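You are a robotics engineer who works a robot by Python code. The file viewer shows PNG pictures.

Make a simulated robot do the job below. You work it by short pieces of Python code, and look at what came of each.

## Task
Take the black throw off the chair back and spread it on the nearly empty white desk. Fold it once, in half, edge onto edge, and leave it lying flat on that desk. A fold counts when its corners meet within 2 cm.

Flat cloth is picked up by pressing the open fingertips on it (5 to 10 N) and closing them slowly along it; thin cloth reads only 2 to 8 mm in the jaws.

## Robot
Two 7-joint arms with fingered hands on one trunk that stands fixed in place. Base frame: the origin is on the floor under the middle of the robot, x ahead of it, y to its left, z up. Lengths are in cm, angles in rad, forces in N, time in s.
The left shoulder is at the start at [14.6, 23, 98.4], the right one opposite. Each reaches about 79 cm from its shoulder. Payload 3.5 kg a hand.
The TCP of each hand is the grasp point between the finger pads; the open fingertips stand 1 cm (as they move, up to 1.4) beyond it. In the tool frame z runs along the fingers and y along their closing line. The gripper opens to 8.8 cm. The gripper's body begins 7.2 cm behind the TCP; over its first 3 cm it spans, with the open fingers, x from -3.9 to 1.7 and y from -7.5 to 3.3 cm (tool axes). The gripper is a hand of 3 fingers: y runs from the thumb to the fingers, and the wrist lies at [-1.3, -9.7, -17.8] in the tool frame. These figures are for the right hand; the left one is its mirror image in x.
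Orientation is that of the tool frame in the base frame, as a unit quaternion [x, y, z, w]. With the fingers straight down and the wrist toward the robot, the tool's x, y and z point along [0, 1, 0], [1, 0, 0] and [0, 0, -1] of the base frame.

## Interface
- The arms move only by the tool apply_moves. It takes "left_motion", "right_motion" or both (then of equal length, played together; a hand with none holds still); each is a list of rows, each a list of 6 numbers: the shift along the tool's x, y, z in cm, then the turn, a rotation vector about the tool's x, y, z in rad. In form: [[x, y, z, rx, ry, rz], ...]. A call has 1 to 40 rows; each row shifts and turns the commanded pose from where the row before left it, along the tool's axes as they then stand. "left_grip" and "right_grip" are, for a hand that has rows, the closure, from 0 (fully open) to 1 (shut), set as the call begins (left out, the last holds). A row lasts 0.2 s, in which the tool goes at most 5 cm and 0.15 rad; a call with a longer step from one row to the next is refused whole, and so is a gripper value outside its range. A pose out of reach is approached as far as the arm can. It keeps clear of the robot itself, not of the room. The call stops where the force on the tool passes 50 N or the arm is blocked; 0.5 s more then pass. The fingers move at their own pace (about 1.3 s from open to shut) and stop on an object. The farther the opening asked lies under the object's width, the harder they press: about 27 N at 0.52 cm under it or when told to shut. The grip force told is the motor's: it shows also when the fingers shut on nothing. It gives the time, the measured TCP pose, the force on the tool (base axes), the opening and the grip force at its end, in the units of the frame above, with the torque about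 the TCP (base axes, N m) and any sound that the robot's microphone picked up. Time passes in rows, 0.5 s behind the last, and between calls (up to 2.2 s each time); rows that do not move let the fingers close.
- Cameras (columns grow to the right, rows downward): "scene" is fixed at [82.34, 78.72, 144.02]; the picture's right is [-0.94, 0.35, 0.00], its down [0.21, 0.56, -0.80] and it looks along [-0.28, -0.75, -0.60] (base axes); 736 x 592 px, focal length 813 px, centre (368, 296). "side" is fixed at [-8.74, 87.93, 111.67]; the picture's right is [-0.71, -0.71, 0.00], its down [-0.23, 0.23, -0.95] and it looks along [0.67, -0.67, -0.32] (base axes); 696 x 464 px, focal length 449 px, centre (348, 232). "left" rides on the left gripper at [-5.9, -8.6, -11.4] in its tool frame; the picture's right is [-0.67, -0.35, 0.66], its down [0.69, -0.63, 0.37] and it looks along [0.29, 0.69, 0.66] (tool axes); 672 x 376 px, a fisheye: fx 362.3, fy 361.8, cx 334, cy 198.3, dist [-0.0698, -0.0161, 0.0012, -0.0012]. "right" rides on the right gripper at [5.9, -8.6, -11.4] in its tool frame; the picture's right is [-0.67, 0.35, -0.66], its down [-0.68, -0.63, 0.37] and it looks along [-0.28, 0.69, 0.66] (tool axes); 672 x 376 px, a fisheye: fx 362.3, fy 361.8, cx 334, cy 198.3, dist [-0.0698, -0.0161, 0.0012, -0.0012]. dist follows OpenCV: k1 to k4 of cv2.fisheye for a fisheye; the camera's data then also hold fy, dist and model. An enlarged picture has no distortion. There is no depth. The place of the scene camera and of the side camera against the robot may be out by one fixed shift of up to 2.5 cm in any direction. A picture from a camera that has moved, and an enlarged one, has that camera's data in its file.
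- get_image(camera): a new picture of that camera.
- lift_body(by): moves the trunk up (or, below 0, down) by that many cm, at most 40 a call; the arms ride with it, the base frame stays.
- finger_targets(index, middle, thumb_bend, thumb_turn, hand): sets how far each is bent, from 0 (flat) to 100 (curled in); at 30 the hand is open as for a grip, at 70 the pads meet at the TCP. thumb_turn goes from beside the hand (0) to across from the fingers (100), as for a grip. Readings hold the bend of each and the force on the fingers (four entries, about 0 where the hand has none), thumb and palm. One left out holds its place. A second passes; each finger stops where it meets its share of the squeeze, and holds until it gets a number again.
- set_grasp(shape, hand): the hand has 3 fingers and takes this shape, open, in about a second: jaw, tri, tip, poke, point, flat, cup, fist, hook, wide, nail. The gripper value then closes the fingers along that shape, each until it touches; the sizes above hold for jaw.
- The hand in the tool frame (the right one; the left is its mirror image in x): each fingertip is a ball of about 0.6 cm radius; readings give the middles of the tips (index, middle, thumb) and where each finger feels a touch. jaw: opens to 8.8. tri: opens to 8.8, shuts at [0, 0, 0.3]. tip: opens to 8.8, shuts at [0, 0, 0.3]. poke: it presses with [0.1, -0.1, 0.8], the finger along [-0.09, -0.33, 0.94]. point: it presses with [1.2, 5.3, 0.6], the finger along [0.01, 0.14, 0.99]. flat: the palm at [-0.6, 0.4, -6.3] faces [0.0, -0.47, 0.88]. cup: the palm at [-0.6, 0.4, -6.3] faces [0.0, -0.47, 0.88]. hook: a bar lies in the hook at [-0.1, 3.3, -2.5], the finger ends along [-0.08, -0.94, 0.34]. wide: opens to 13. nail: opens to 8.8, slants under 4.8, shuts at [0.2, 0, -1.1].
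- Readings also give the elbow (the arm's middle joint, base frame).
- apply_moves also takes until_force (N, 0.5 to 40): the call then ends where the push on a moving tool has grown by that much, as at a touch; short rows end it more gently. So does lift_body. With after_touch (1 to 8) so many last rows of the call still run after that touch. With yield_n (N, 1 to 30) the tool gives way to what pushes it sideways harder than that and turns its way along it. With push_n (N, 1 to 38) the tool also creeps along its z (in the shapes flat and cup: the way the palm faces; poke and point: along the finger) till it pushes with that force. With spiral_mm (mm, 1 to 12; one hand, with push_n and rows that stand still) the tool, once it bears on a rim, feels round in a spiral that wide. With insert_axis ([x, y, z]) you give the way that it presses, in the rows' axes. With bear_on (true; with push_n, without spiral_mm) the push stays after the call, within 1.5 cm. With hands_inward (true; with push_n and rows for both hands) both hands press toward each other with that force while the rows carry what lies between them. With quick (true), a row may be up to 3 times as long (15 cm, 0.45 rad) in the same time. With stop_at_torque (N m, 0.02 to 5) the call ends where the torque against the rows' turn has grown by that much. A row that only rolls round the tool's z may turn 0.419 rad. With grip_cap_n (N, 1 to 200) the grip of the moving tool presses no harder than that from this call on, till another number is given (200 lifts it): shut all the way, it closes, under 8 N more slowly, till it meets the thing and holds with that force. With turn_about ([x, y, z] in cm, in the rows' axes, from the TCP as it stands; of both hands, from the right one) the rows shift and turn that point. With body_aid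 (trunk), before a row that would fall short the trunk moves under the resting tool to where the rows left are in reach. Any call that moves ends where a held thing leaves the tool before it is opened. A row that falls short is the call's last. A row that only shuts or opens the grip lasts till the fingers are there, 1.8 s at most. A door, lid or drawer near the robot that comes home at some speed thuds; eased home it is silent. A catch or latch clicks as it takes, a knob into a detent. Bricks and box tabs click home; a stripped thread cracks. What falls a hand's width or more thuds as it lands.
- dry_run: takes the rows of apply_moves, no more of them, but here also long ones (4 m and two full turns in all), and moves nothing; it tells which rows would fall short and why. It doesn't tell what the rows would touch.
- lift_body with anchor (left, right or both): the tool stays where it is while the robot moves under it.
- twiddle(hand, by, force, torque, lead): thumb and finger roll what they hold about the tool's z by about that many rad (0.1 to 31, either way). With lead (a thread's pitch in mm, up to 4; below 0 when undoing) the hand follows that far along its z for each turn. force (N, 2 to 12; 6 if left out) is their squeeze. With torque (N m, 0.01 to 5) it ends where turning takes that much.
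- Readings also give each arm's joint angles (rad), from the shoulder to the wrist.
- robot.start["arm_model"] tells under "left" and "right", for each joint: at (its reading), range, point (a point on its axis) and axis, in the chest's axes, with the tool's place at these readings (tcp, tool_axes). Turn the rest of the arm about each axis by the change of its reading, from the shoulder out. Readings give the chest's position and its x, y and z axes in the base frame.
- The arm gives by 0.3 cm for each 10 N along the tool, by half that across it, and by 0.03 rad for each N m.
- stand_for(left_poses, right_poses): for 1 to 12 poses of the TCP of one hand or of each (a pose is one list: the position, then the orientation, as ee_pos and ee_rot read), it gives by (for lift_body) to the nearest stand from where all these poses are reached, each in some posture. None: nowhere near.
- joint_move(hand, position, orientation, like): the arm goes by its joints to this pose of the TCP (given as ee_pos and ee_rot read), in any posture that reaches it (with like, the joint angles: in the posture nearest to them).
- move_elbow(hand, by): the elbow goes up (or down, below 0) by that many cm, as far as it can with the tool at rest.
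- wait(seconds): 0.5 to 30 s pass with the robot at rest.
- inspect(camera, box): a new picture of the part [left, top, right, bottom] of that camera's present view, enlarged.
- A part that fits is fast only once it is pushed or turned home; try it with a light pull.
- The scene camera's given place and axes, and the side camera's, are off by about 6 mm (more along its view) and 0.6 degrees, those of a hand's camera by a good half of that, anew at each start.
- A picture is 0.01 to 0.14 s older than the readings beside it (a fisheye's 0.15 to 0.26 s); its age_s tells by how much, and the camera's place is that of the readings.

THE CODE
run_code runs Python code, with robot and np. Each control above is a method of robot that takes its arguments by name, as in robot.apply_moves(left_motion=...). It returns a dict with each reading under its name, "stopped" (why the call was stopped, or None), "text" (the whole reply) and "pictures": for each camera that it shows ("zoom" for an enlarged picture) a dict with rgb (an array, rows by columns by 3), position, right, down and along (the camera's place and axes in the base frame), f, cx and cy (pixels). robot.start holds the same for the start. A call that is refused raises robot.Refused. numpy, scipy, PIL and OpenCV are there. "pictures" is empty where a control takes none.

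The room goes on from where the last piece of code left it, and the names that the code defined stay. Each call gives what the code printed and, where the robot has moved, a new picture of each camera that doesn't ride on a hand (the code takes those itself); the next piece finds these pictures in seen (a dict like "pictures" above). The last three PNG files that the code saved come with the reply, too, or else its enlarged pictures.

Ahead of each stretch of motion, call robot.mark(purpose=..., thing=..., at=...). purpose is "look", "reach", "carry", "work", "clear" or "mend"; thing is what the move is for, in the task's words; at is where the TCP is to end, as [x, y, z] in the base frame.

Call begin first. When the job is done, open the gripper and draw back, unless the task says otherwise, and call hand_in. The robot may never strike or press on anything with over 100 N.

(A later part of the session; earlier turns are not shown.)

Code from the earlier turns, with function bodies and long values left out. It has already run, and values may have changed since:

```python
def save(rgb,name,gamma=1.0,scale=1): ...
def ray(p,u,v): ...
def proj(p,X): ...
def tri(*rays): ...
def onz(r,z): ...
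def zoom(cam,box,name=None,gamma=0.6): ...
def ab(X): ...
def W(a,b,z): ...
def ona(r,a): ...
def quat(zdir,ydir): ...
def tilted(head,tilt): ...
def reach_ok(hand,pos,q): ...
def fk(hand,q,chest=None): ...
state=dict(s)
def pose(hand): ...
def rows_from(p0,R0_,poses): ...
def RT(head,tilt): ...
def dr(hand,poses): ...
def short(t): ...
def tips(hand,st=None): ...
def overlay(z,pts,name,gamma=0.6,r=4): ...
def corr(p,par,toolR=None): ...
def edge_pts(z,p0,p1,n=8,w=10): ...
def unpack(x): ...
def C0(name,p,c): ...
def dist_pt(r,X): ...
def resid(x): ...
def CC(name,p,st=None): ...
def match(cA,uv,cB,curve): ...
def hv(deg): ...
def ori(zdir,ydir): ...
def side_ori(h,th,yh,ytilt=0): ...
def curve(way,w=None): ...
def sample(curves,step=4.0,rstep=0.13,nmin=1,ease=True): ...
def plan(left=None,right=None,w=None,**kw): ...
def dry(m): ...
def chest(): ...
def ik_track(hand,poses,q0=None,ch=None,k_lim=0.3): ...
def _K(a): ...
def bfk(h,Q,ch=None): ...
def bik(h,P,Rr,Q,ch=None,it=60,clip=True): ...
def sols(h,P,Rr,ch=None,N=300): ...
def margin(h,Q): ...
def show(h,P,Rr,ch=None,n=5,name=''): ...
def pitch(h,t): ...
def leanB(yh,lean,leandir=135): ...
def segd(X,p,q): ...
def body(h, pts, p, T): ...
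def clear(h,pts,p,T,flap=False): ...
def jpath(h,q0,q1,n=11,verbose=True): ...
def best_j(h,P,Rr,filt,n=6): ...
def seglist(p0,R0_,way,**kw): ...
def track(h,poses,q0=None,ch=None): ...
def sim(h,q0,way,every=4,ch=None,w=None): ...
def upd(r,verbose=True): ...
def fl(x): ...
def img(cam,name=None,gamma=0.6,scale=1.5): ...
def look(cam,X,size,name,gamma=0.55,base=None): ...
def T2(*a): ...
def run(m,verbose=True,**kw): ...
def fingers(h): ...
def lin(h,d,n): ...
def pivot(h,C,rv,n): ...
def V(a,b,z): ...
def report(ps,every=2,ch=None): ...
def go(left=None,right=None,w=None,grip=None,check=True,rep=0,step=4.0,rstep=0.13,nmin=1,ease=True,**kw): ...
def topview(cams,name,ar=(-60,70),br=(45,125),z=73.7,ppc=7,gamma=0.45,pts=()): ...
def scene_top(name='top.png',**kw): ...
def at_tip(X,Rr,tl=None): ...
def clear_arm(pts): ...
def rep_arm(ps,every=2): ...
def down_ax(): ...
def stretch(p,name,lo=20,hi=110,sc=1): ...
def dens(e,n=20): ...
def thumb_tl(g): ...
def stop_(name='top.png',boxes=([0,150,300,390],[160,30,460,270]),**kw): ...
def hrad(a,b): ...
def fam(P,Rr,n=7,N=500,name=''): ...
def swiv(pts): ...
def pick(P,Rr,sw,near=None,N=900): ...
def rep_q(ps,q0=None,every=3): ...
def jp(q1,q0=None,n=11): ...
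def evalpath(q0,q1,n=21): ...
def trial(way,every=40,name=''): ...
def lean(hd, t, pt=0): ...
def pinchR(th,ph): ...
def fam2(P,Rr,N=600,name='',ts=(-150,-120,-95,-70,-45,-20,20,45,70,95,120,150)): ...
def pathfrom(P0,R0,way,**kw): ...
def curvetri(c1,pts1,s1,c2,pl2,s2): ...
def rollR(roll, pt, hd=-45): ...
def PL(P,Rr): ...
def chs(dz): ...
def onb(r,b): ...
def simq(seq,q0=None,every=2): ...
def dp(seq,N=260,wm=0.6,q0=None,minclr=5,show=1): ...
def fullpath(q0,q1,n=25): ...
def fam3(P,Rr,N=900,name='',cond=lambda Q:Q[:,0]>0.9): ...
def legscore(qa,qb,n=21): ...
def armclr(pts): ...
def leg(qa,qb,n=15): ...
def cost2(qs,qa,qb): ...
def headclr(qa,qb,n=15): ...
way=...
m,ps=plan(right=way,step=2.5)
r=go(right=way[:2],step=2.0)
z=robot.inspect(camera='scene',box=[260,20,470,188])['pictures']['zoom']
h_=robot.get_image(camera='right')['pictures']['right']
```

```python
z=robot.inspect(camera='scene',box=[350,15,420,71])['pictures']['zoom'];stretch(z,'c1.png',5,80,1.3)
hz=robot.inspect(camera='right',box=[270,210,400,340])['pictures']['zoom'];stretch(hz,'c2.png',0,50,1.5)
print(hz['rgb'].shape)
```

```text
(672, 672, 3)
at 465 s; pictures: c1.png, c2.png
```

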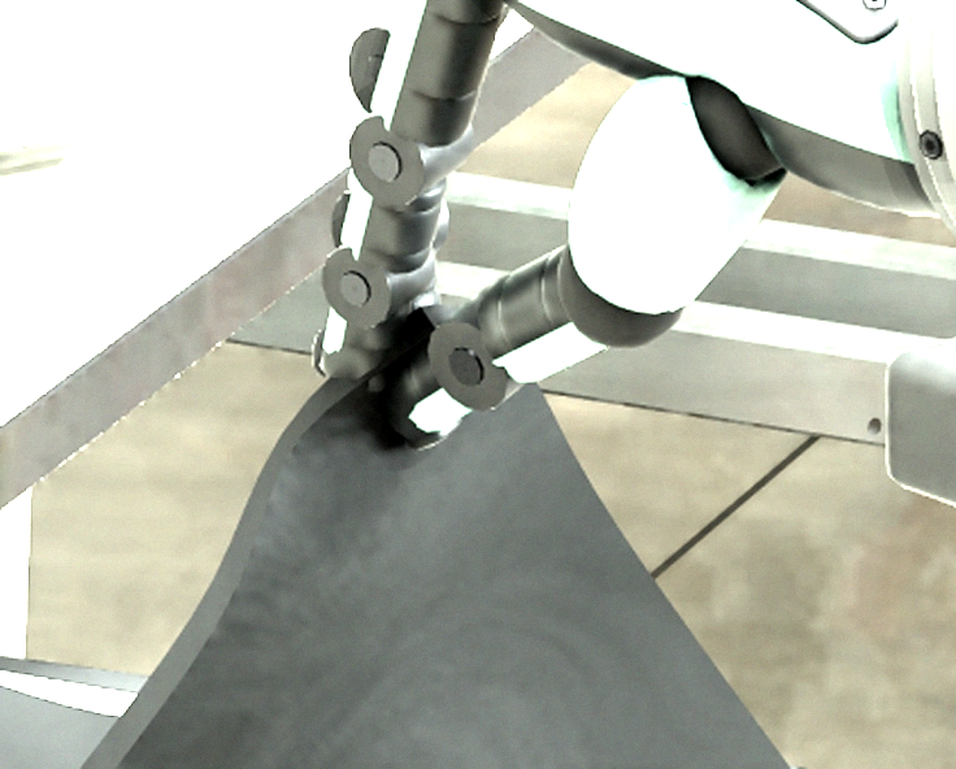

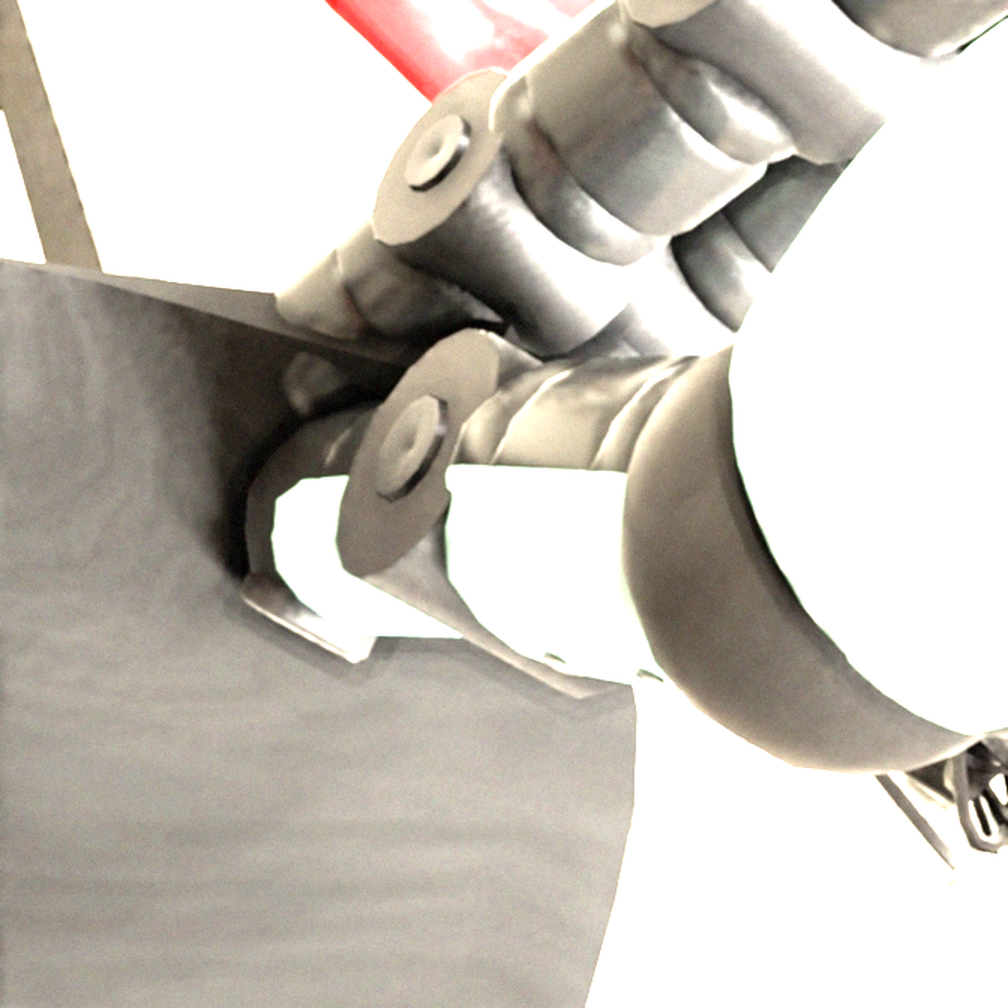

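```python
r=go(right=[(W(-41,78.5,87),pitch(-76,34)),(W(-47,86.5,80.5),pitch(-87,33))],step=2.0);fingers('right')
z=robot.inspect(camera='scene',box=[200,10,440,202])['pictures']['zoom'];stretch(z,'c1.png',10,100,1.5)
h_=robot.get_image(camera='right')['pictures']['right'];stretch(h_,'c2.png',10,100,1.7)
zd=robot.inspect(camera='scene',box=[30,210,130,290])['pictures']['zoom'];stretch(zd,'d0.png',10,120,1.3)
```

```text
stopped: None t 469.3
left [ 58.4  10.9 112. ] F [-0.8, -0.2, 0.8] w 6.29 gf 0.0 q [ 2.46  1.71 -0.68  1.44  2.86 -2.22  0.77] elb [ 54.9 -14.5  99.7]
right [-47.1  86.4  80.4] F [0.9, 0.6, -0.5] w 0.01 gf 27.3 q [-0.31  1.28  1.25  1.05  0.72 -1.03  1.12] elb [-31.1  44.8  83.5]
["right joints allow a turn about the tool's z of: [1.047, -0.524]"]
right tips [array([-46.8,  86.9,  80.1]), array([-48.1,  86.1,  80.1]), array([-46.9,  86.1,  79.9])] ff [0.0, 0.1, 0.0, 0.0, 0.1, 0.0] bend [71.0, 70.0, 70.0, 100.0]
at 469 s; pictures: scene, side, c1.png, c2.png, d0.png
```

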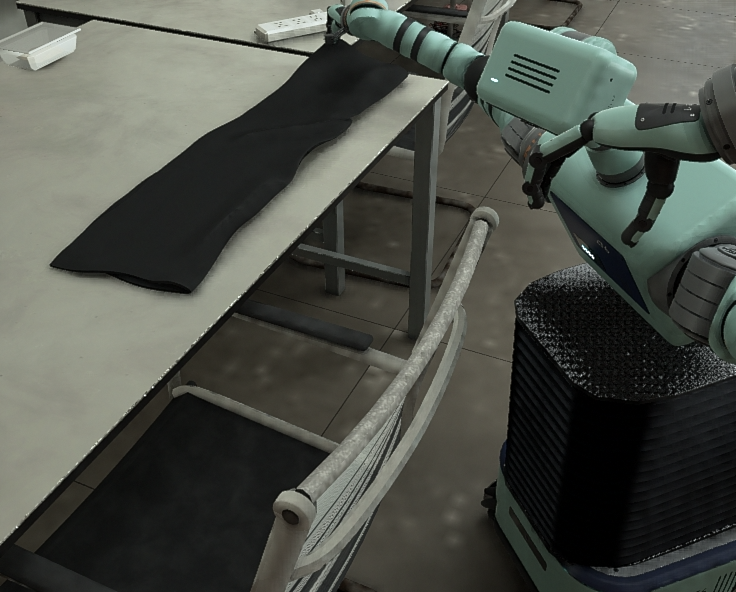

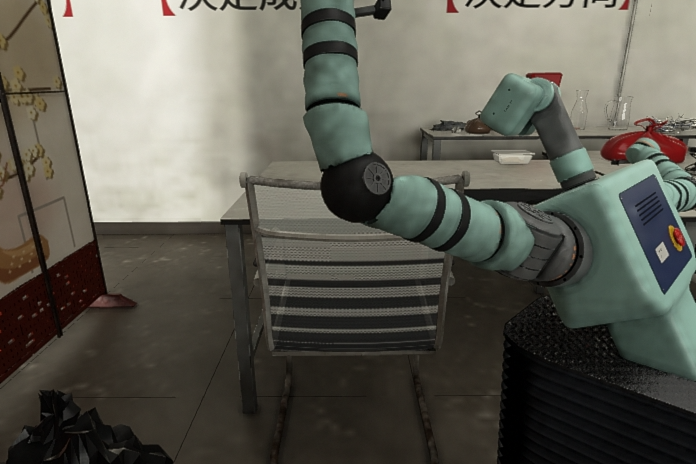

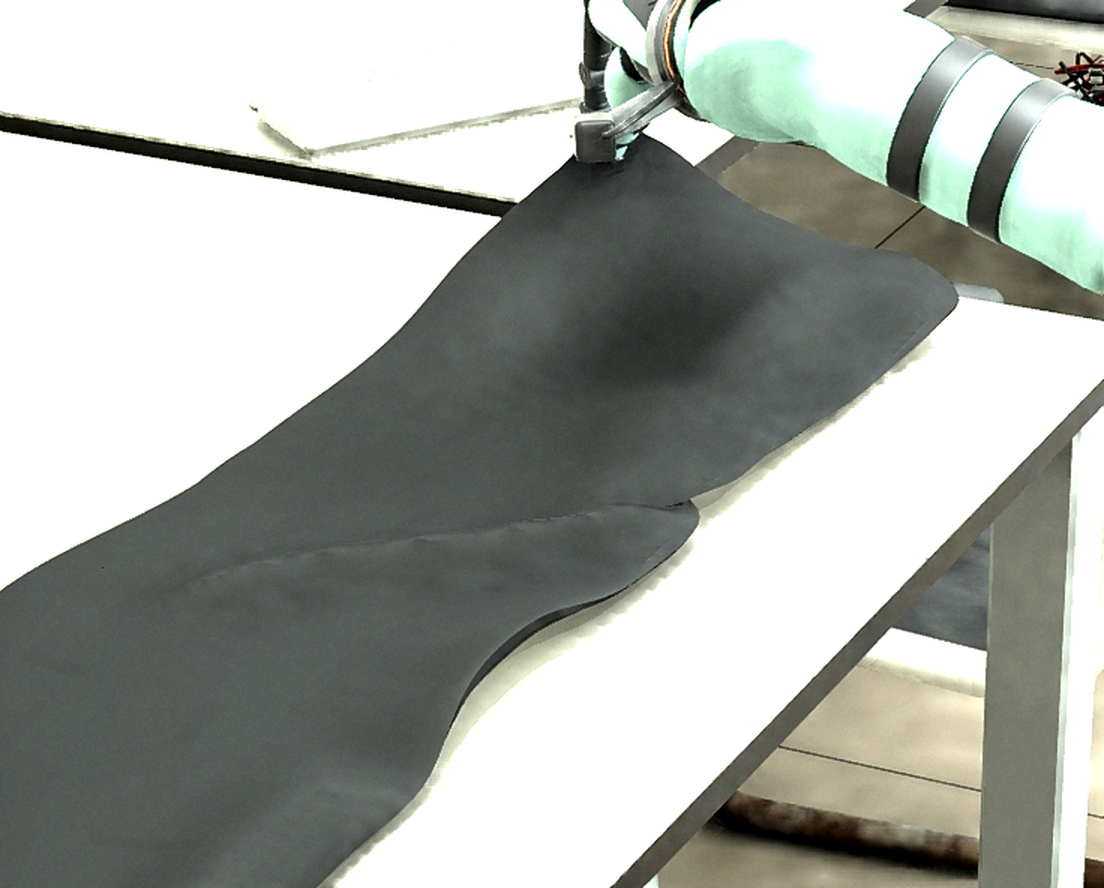

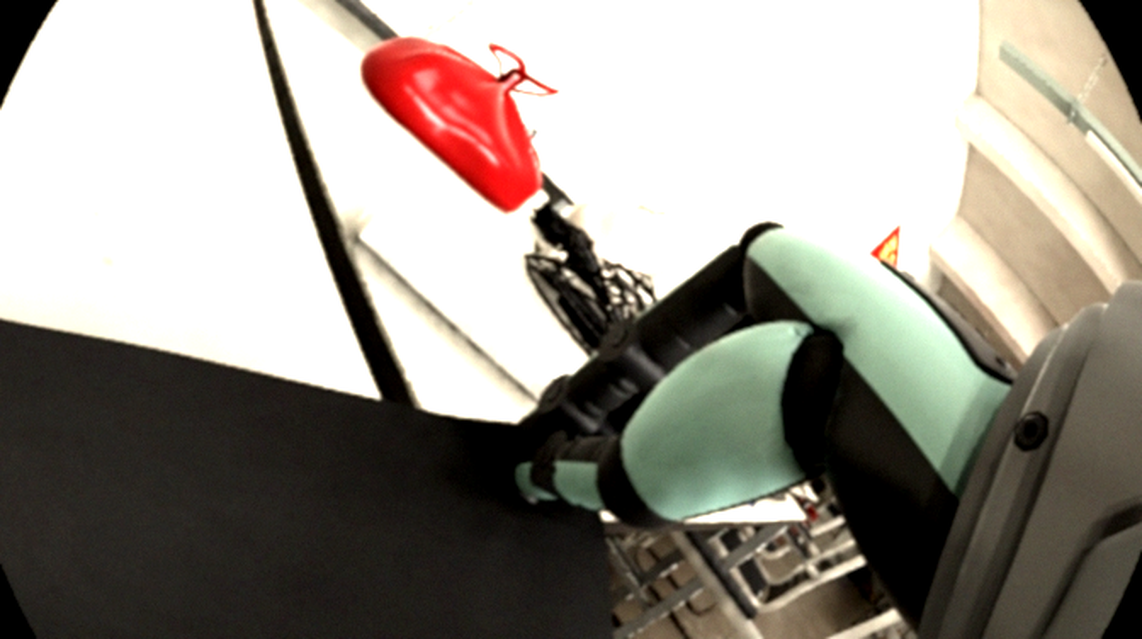

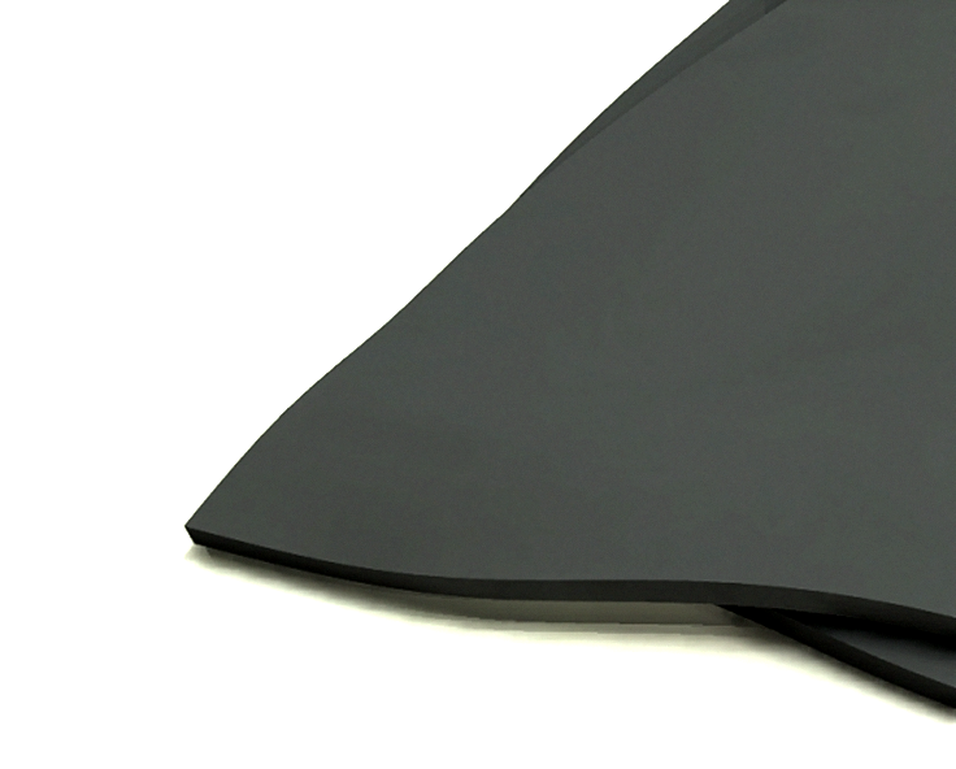

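```python
stop_()
for tg in [(W(-50.5,87,79),pitch(-87,36)),(W(-53.5,86.5,78.5),pitch(-87,40))]:
    m,ps=plan(right=[tg],step=1.0);print(robot.dry_run(**m)['text'].split('\n')[0]);_=rep_q(ps,every=20)
```

```text
every row is in reach
4 [-50.5  87.   79. ] el [-31.  45.  83.] sw111 [-0.28  1.3   1.17  0.9   0.62 -0.83  1.08] e0.0 desk 6.6 chair 39.2
every row is in reach
7 [-53.5  86.5  78.5] el [-31.  45.  83.] sw111 [-0.27  1.29  1.15  0.8   0.52 -0.65  1.07] e0.0 desk 5.6 chair 39.2
at 469 s; pictures: scene, side, top.png
```

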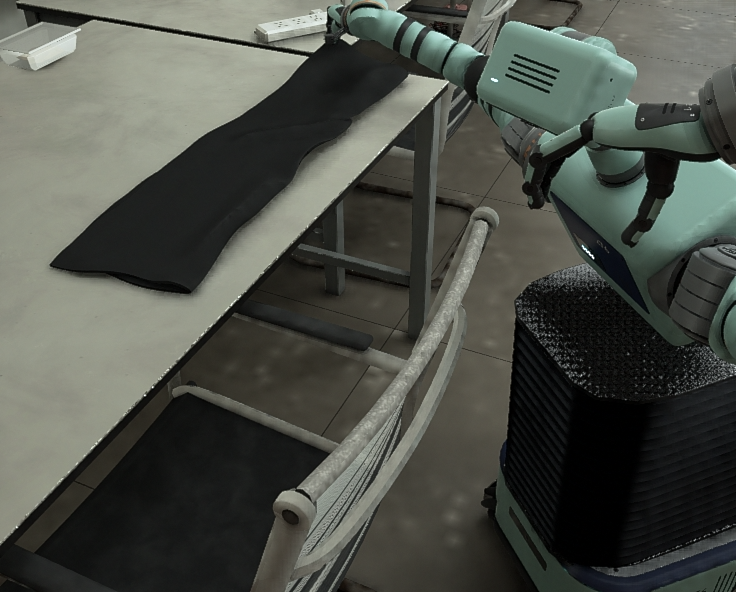

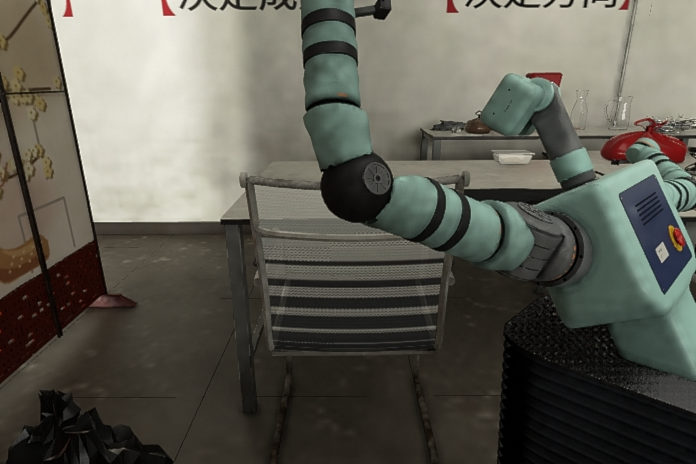

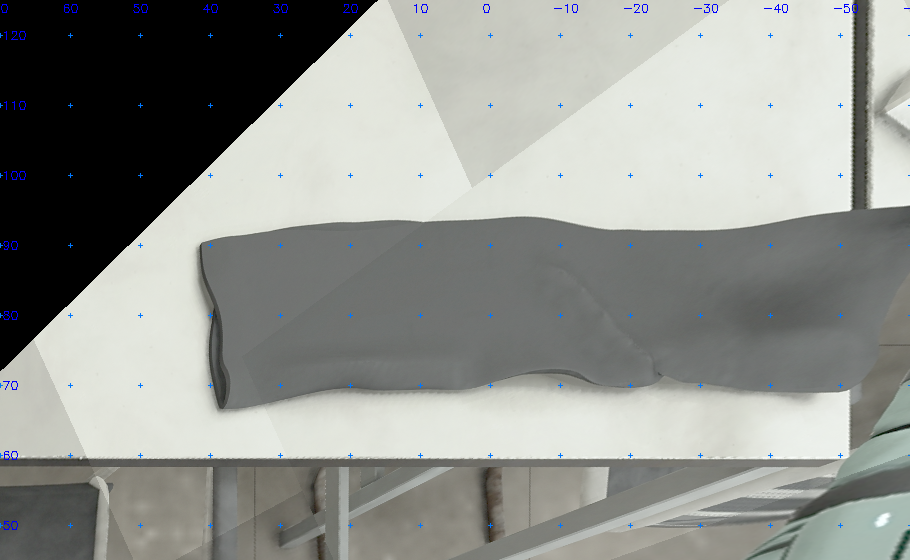

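```python
robot.mark(purpose='work',thing='black throw, top layer',at=list(map(float,W(-50.7,87.3,79))))
r=go(right=[(W(-50.7,87.3,79),pitch(-87,36))],step=0.9)
z=robot.inspect(camera='scene',box=[200,10,440,202])['pictures']['zoom'];stretch(z,'c1.png',10,100,1.5)
zd=robot.inspect(camera='scene',box=[30,210,130,290])['pictures']['zoom'];stretch(zd,'d0.png',10,120,1.3)
```

```text
stopped: None t 471.0
left [ 58.4  10.9 112. ] F [-1.0, 0.3, 0.6] w 6.29 gf 0.1 q [ 2.46  1.71 -0.68  1.44  2.86 -2.22  0.77] elb [ 54.9 -14.5  99.7]
right [-50.6  87.3  79. ] F [0.3, 0.7, -0.8] w 0.01 gf 26.5 q [-0.28  1.32  1.17  0.84  0.65 -0.79  1.03] elb [-30.4  45.6  84. ]
["right joints allow a turn about the tool's z of: [0.873, -0.349]"]
at 471 s; pictures: scene, side, c1.png, d0.png
```

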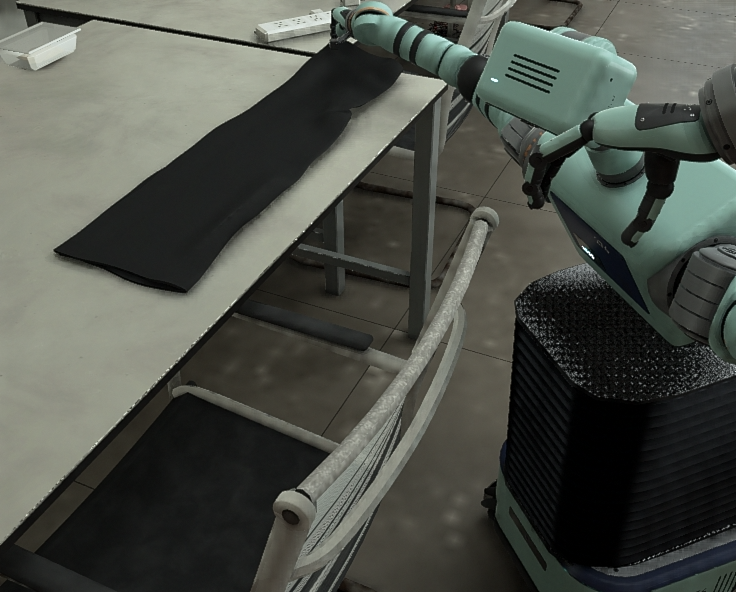

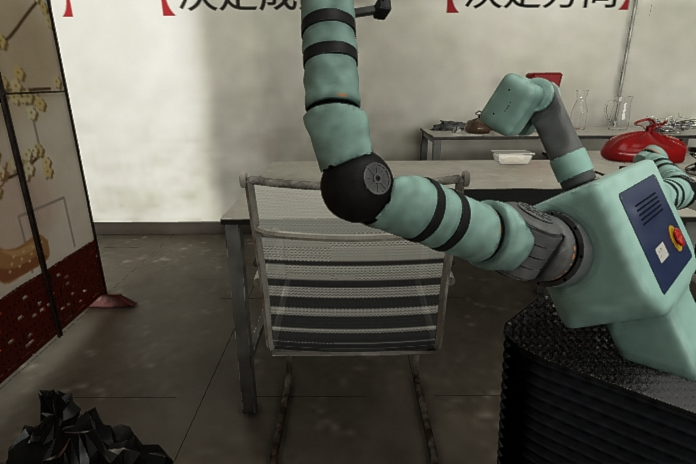

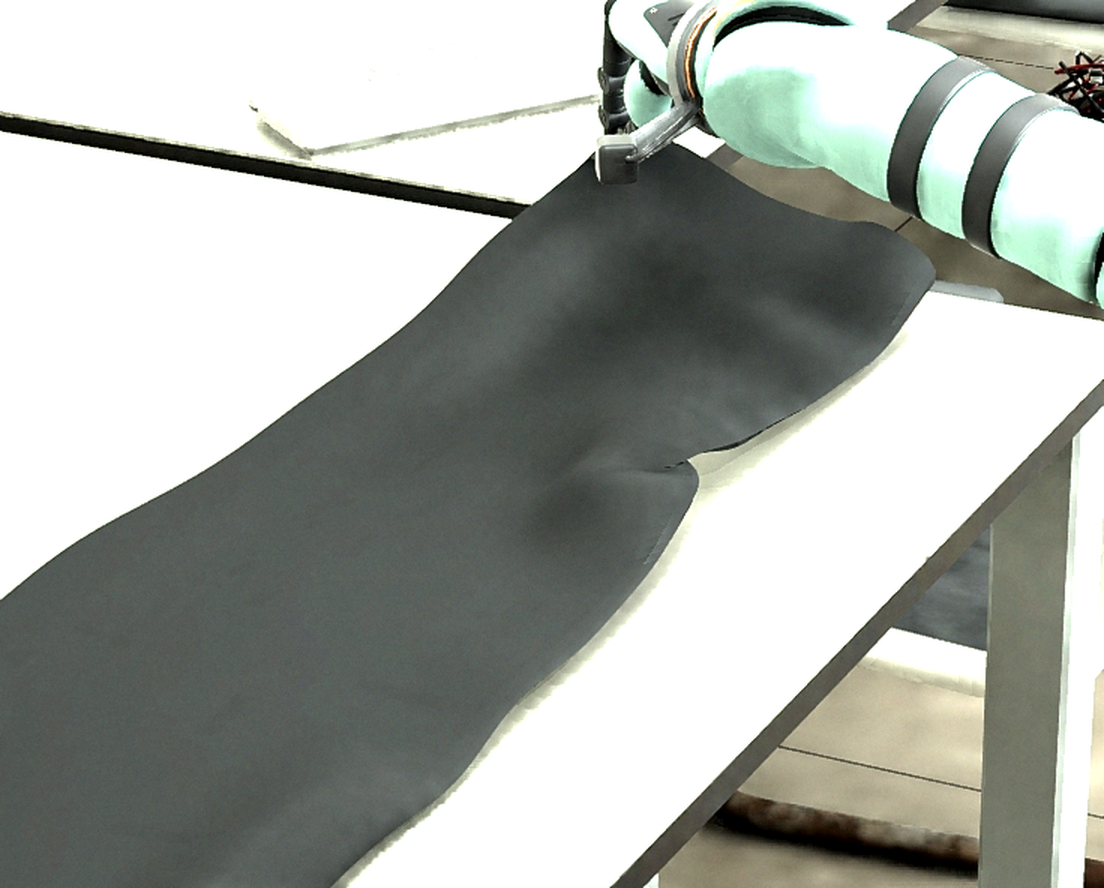

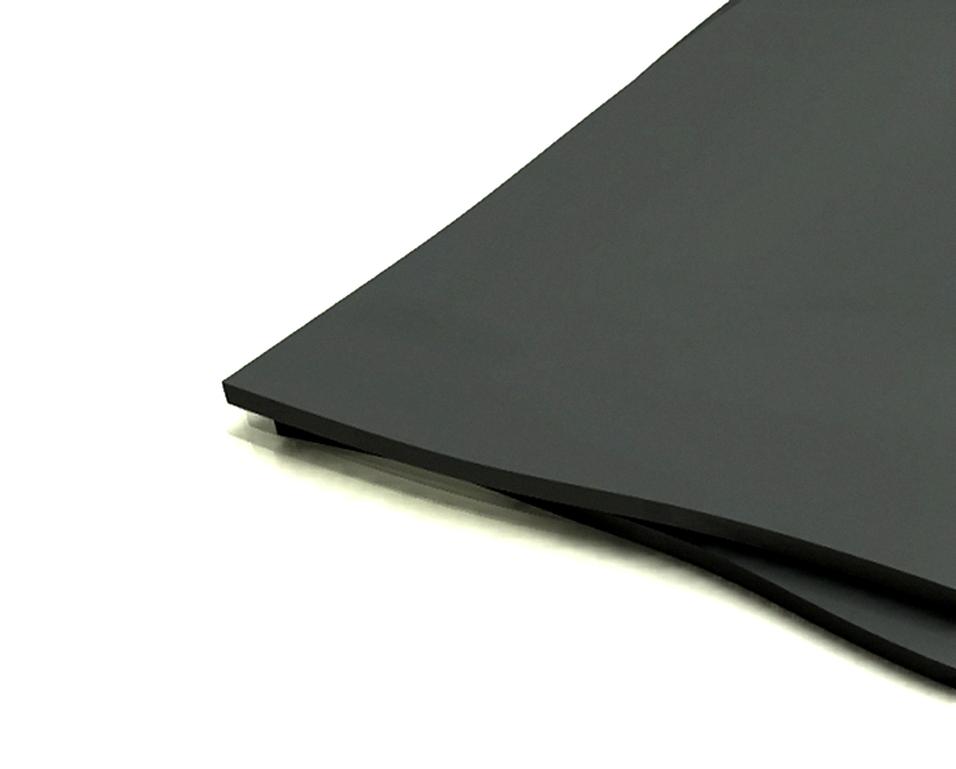

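```python
cd_=CC('scene',zd)
Ab=onz(ray(cd_,277/1.3,434/1.3),73.4);print('A bottom',ab(Ab))
for zz in (73.9,74.2,74.5): print('D bottom',ab(onz(ray(cd_,228/1.3,403/1.3),zz)))
print('D shadow',ab(onz(ray(cd_,228/1.3,433/1.3),73.35)))
cs=stop_()
z=robot.inspect(camera='scene',box=[290,20,420,124])['pictures']['zoom'];stretch(z,'c1.png',10,100,1.4)
```

```text
A bottom [38.3 91.2 73.4]
D bottom [38.5 91.9 73.9]
D bottom [38.8 91.6 74.2]
D bottom [39.1 91.2 74.5]
D shadow [38.6 92.  73.4]
at 471 s; pictures: top.png, c1.png
```

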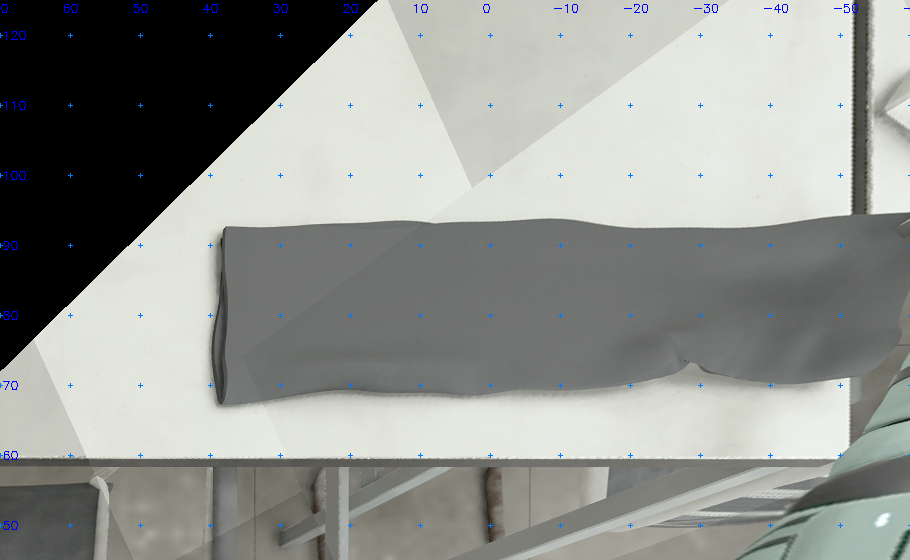

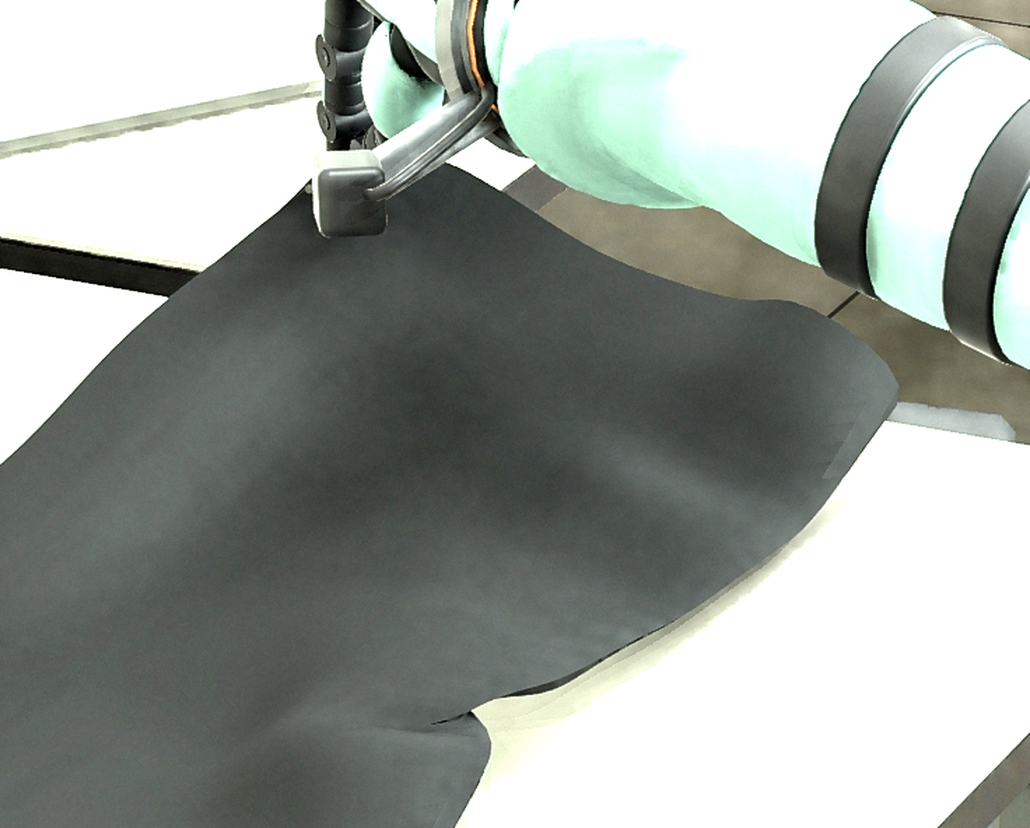

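```python
tg=(W(-48.6,86,76.2),pitch(-80,31))
m,ps=plan(right=[tg],step=1.0);_=rep_q(ps,every=20)
robot.mark(purpose='work',thing='black throw, last corner',at=list(map(float,W(-48,90,75.6))))
r=go(right=[tg],step=1.0)
z=robot.inspect(camera='scene',box=[280,20,420,132])['pictures']['zoom'];stretch(z,'c1.png',10,100,1.4)
h_=robot.get_image(camera='right')['pictures']['right'];stretch(h_,'c2.png',10,100,1.7)
zd=robot.inspect(camera='scene',box=[30,210,130,290])['pictures']['zoom'];stretch(zd,'d0.png',10,120,1.3)
```

```text
4 [-48.6  86.   76.2] el [-32.  44.  83.] sw110 [-0.33  1.23  1.18  0.99  0.82 -0.81  0.92] e0.0 desk 5.9 chair 39.5
stopped: None t 472.6
left [ 58.4  10.8 112. ] F [0.8, 0.5, -0.6] w 6.29 gf 0.1 q [ 2.46  1.71 -0.68  1.44  2.86 -2.22  0.77] elb [ 54.9 -14.5  99.7]
right [-48.8  86.1  76.2] F [-0.2, 0.1, 0.2] w 0.01 gf 27.3 q [-0.34  1.23  1.19  0.98  0.82 -0.79  0.91] elb [-31.5  43.4  82.8]
["right joints allow a turn about the tool's z of: [1.047, -0.175]"]
at 473 s; pictures: scene, side, c1.png, c2.png, d0.png
```

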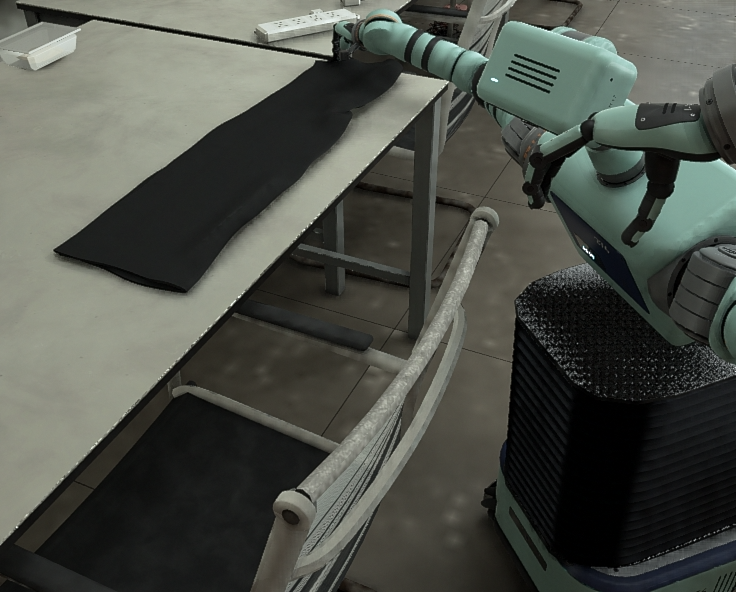

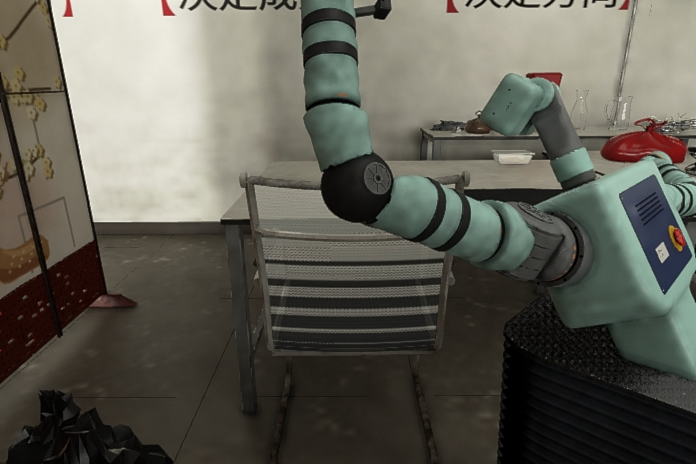

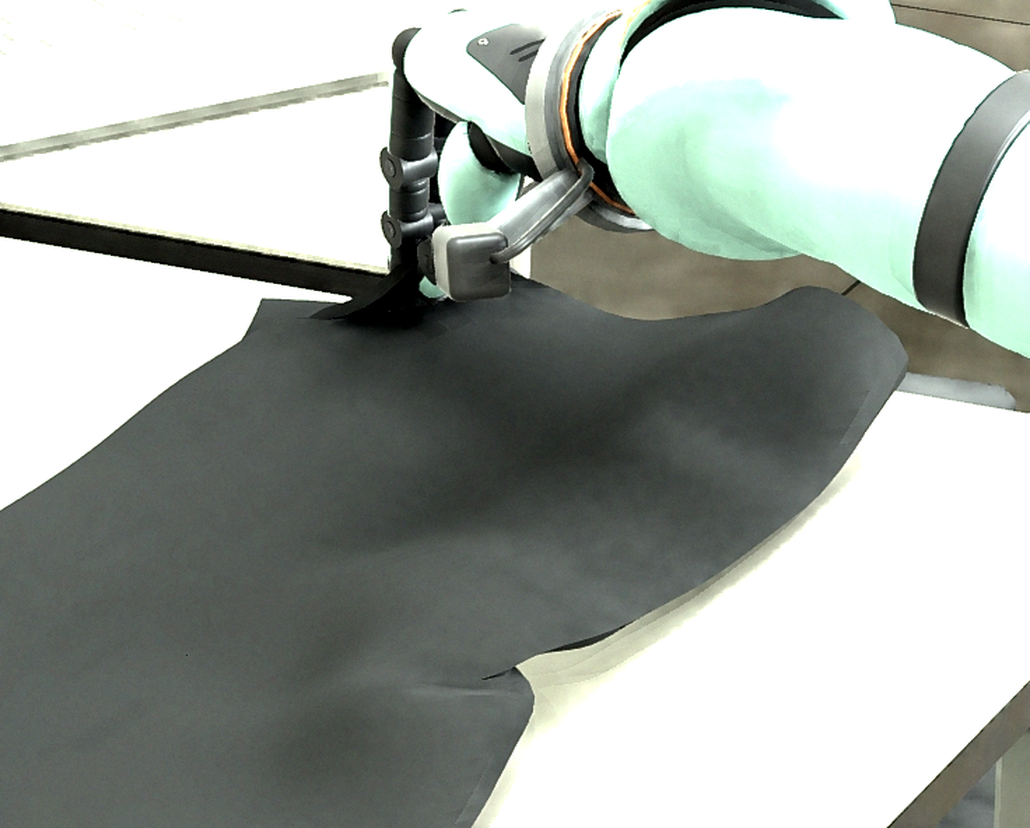

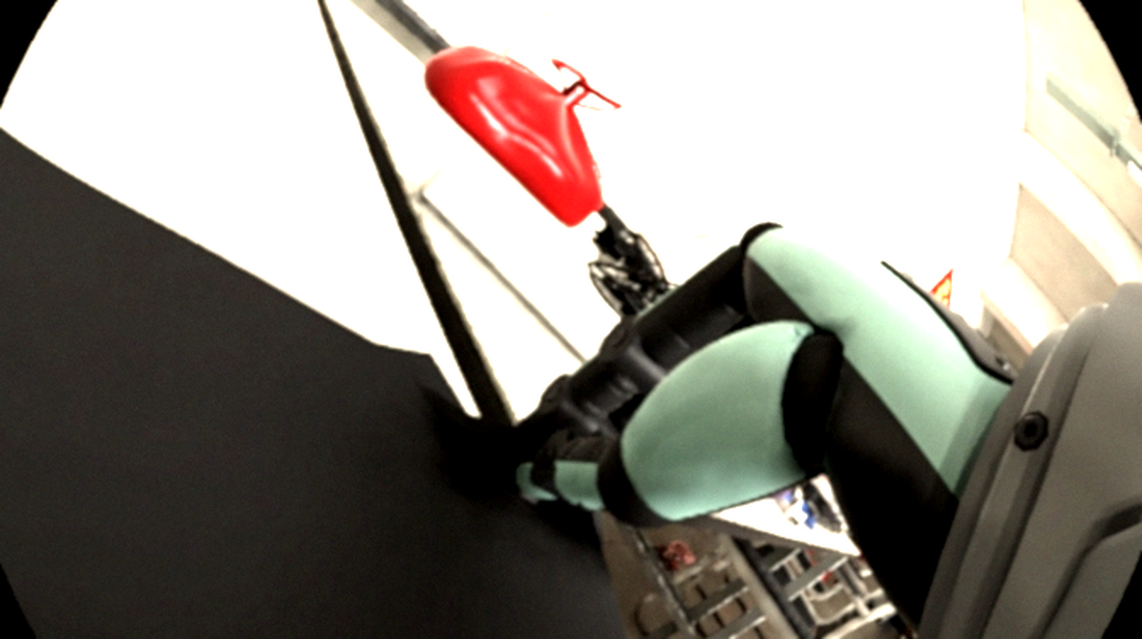

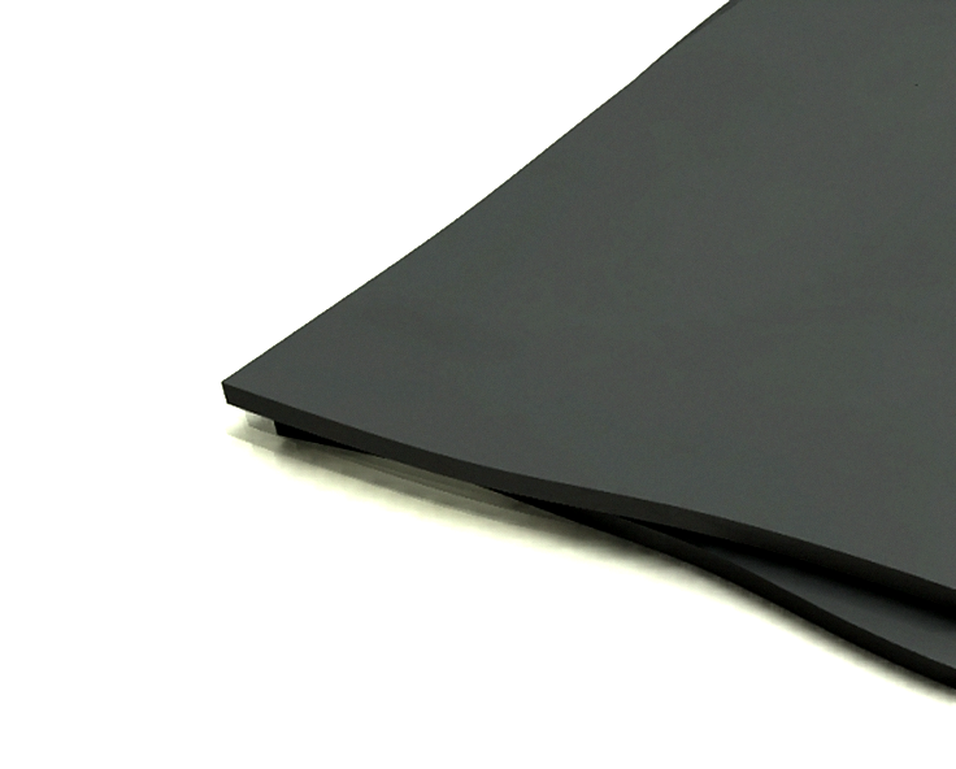

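```python
cz=CC('scene',z);ch_=CC('right',h_)
print('B',T2(ray(cz,262/1.4,299/1.4),ray(ch_,430/1.7,355/1.7)), ab(onz(ray(cz,262/1.4,299/1.4),73.8)), ab(onz(ray(ch_,430/1.7,355/1.7),73.8)))
for px in [(807,287),(860,305),(907,355),(895,390),(830,490),(700,590),(620,630),(515,667),(533,705),(490,800),(640,318),(520,277)]:
    print(px,[ab(onz(ray(cz,px[0]/1.4,px[1]/1.4),zz)) for zz in (74,76,78)])
zs=robot.inspect(camera='side',box=[440,150,640,240])['pictures']['zoom'];stretch(zs,'s1.png',10,140,1.6)
hl=robot.get_image(camera='left')['pictures']['left'];stretch(hl,'l1.png',10,140,1.6)
```

```text
B (array([-48.8,  91.7,  74.1]), [0.2, 0.2]) [-49.9  92.3  73.8] [-48.9  91.7  73.8]
(807, 287) [array([-57.4,  76.7,  74. ]), array([-52.5,  74.6,  76. ]), array([-47.6,  72.5,  78. ])]
(860, 305) [array([-56.7,  74.5,  74. ]), array([-51.8,  72.5,  76. ]), array([-46.9,  70.5,  78. ])]
(907, 355) [array([-53.4,  71.6,  74. ]), array([-48.6,  69.6,  76. ]), array([-43.9,  67.7,  78. ])]
(895, 390) [array([-50.6,  70.8,  74. ]), array([-45.9,  68.9,  76. ]), array([-41.2,  67. ,  78. ])]
(830, 490) [array([-42.6,  69.5,  74. ]), array([-38.2,  67.7,  76. ]), array([-33.7,  65.8,  78. ])]
(700, 590) [array([-34.4,  70.1,  74. ]), array([-30.2,  68.2,  76. ]), array([-26. ,  66.3,  78. ])]
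(620, 630) [array([-31.,  71.,  74.]), array([-26.9,  69.1,  76. ]), array([-22.7,  67.2,  78. ])]
(515, 667) [array([-27.5,  72.6,  74. ]), array([-23.5,  70.7,  76. ]), array([-19.5,  68.7,  78. ])]
(533, 705) [array([-25.4,  71.1,  74. ]), array([-21.5,  69.2,  76. ]), array([-17.5,  67.2,  78. ])]
(490, 800) [array([-19.5,  69.6,  74. ]), array([-15.7,  67.7,  76. ]), array([-11.9,  65.8,  78. ])]
(640, 318) [array([-52.8,  80.4,  74. ]), array([-48.1,  78.2,  76. ]), array([-43.3,  76. ,  78. ])]
(520, 277) [array([-54.5,  85.4,  74. ]), array([-49.7,  83.1,  76. ]), array([-44.9,  80.7,  78. ])]
at 473 s; pictures: s1.png, l1.png
```

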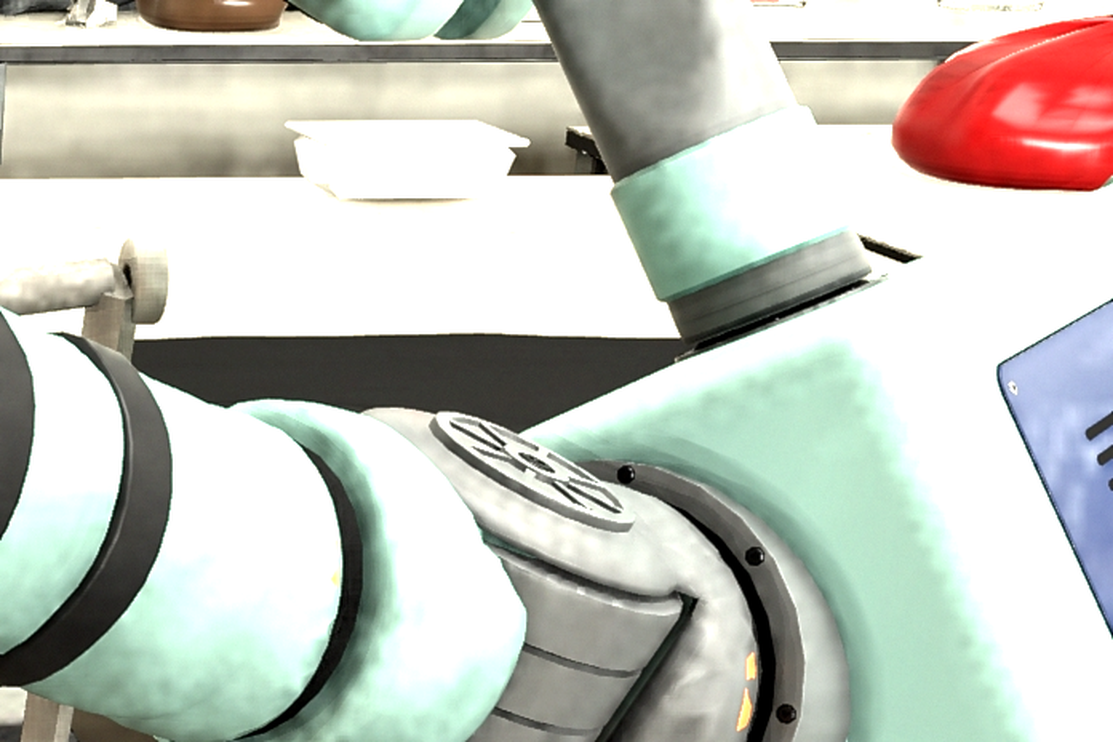

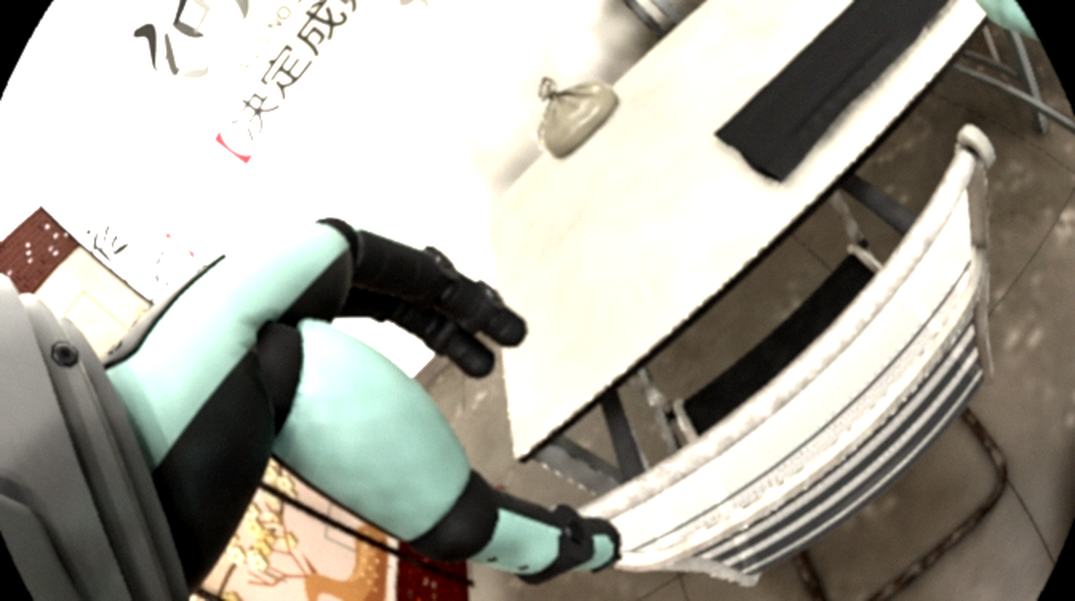

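```python
for hd,pt in [(-84,31),(-86,34),(-90,34),(-86,28)]:
    way=[(W(-48.6,88.6,76.6),pitch((hd-80)/2,pt)),(W(-48.1,90.3,75.5),pitch(hd,pt))]
    m,ps=plan(right=way,step=0.8);print(hd,pt,robot.dry_run(**m)['text'].split('\n')[0]);_=rep_q(ps,every=20)
```

```text
-84 31 every row is in reach
6 [-48.1  90.3  75.5] el [-28.  49.  84.] sw108 [-0.09  1.42  0.94  0.66  0.77 -0.73  0.93] e0.0 desk 5.6 chair 38.4
-86 34 every row is in reach
6 [-48.1  90.3  75.5] el [-28.  49.  83.] sw110 [-0.07  1.38  0.95  0.72  0.6  -0.75  1.07] e0.0 desk 4.6 chair 38.4
-90 34 every row is in reach
6 [-48.1  90.3  75.5] el [-27.  50.  83.] sw111 [-0.02  1.4   0.91  0.71  0.54 -0.82  1.17] e0.0 desk 4.6 chair 38.2
-86 28 every row is in reach
6 [-48.1  90.3  75.5] el [-27.  50.  85.] sw108 [-0.03  1.48  0.88  0.56  0.85 -0.77  0.9 ] e0.0 desk 6.5 chair 38.1
at 473 s; pictures: scene, side
```

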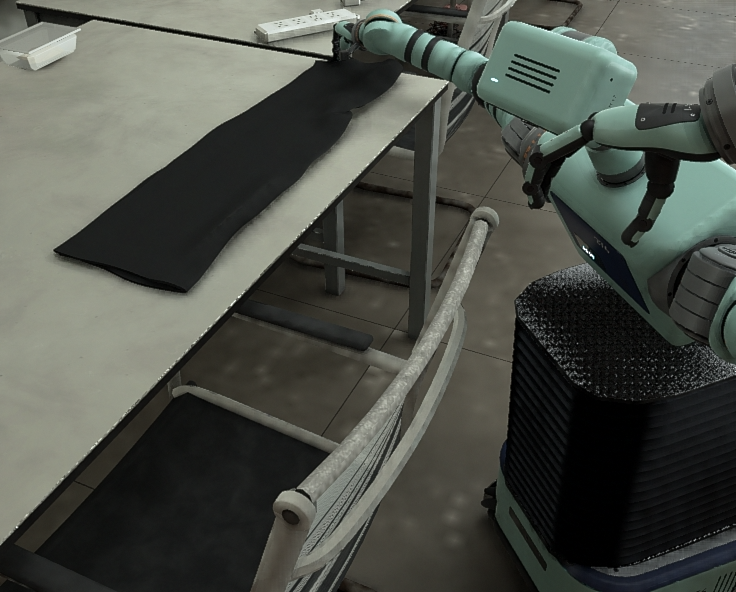

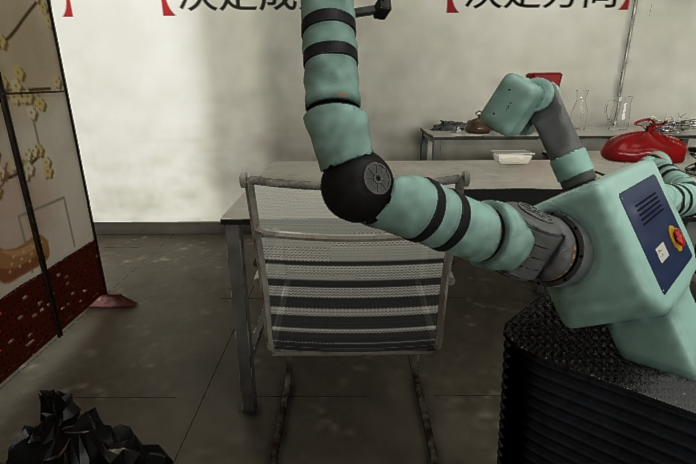

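```python
way=[(W(-48.5,88.6,76.7),pitch(-82.5,31)),(W(-48.0,90.1,75.9),pitch(-85,31))]
robot.mark(purpose='work',thing='black throw, last corner',at=list(map(float,way[-1][0])))
r=go(right=way,step=0.8);fingers('right')
z=robot.inspect(camera='scene',box=[280,20,420,132])['pictures']['zoom'];stretch(z,'c1.png',10,100,1.4)
z2=robot.inspect(camera='scene',box=[290,30,360,86])['pictures']['zoom'];stretch(z2,'c3.png',10,80,1.3)
h_=robot.get_image(camera='right')['pictures']['right'];stretch(h_,'c2.png',10,80,1.7)
```

```text
stopped: None t 474.3
left [ 58.4  10.9 112. ] F [0.2, -0.2, -0.4] w 6.29 gf 0.1 q [ 2.46  1.71 -0.68  1.44  2.86 -2.22  0.77] elb [ 54.9 -14.5  99.7]
right [-48.1  90.1  75.8] F [-1.2, 0.3, 0.4] w 0.01 gf 26.7 q [-0.12  1.42  0.97  0.68  0.76 -0.76  0.96] elb [-27.9  49.   84.1]
["right joints allow a turn about the tool's z of: [0.524, -0.175]"]
right tips [array([-47.8,  90.6,  75.5]), array([-49.1,  89.8,  75.5]), array([-47.8,  89.7,  75.3])] ff [0.1, 0.1, 0.0, 0.0, 0.0, 0.1] bend [71.0, 70.0, 70.0, 100.0]
at 474 s; pictures: scene, side, c1.png, c3.png, c2.png
```

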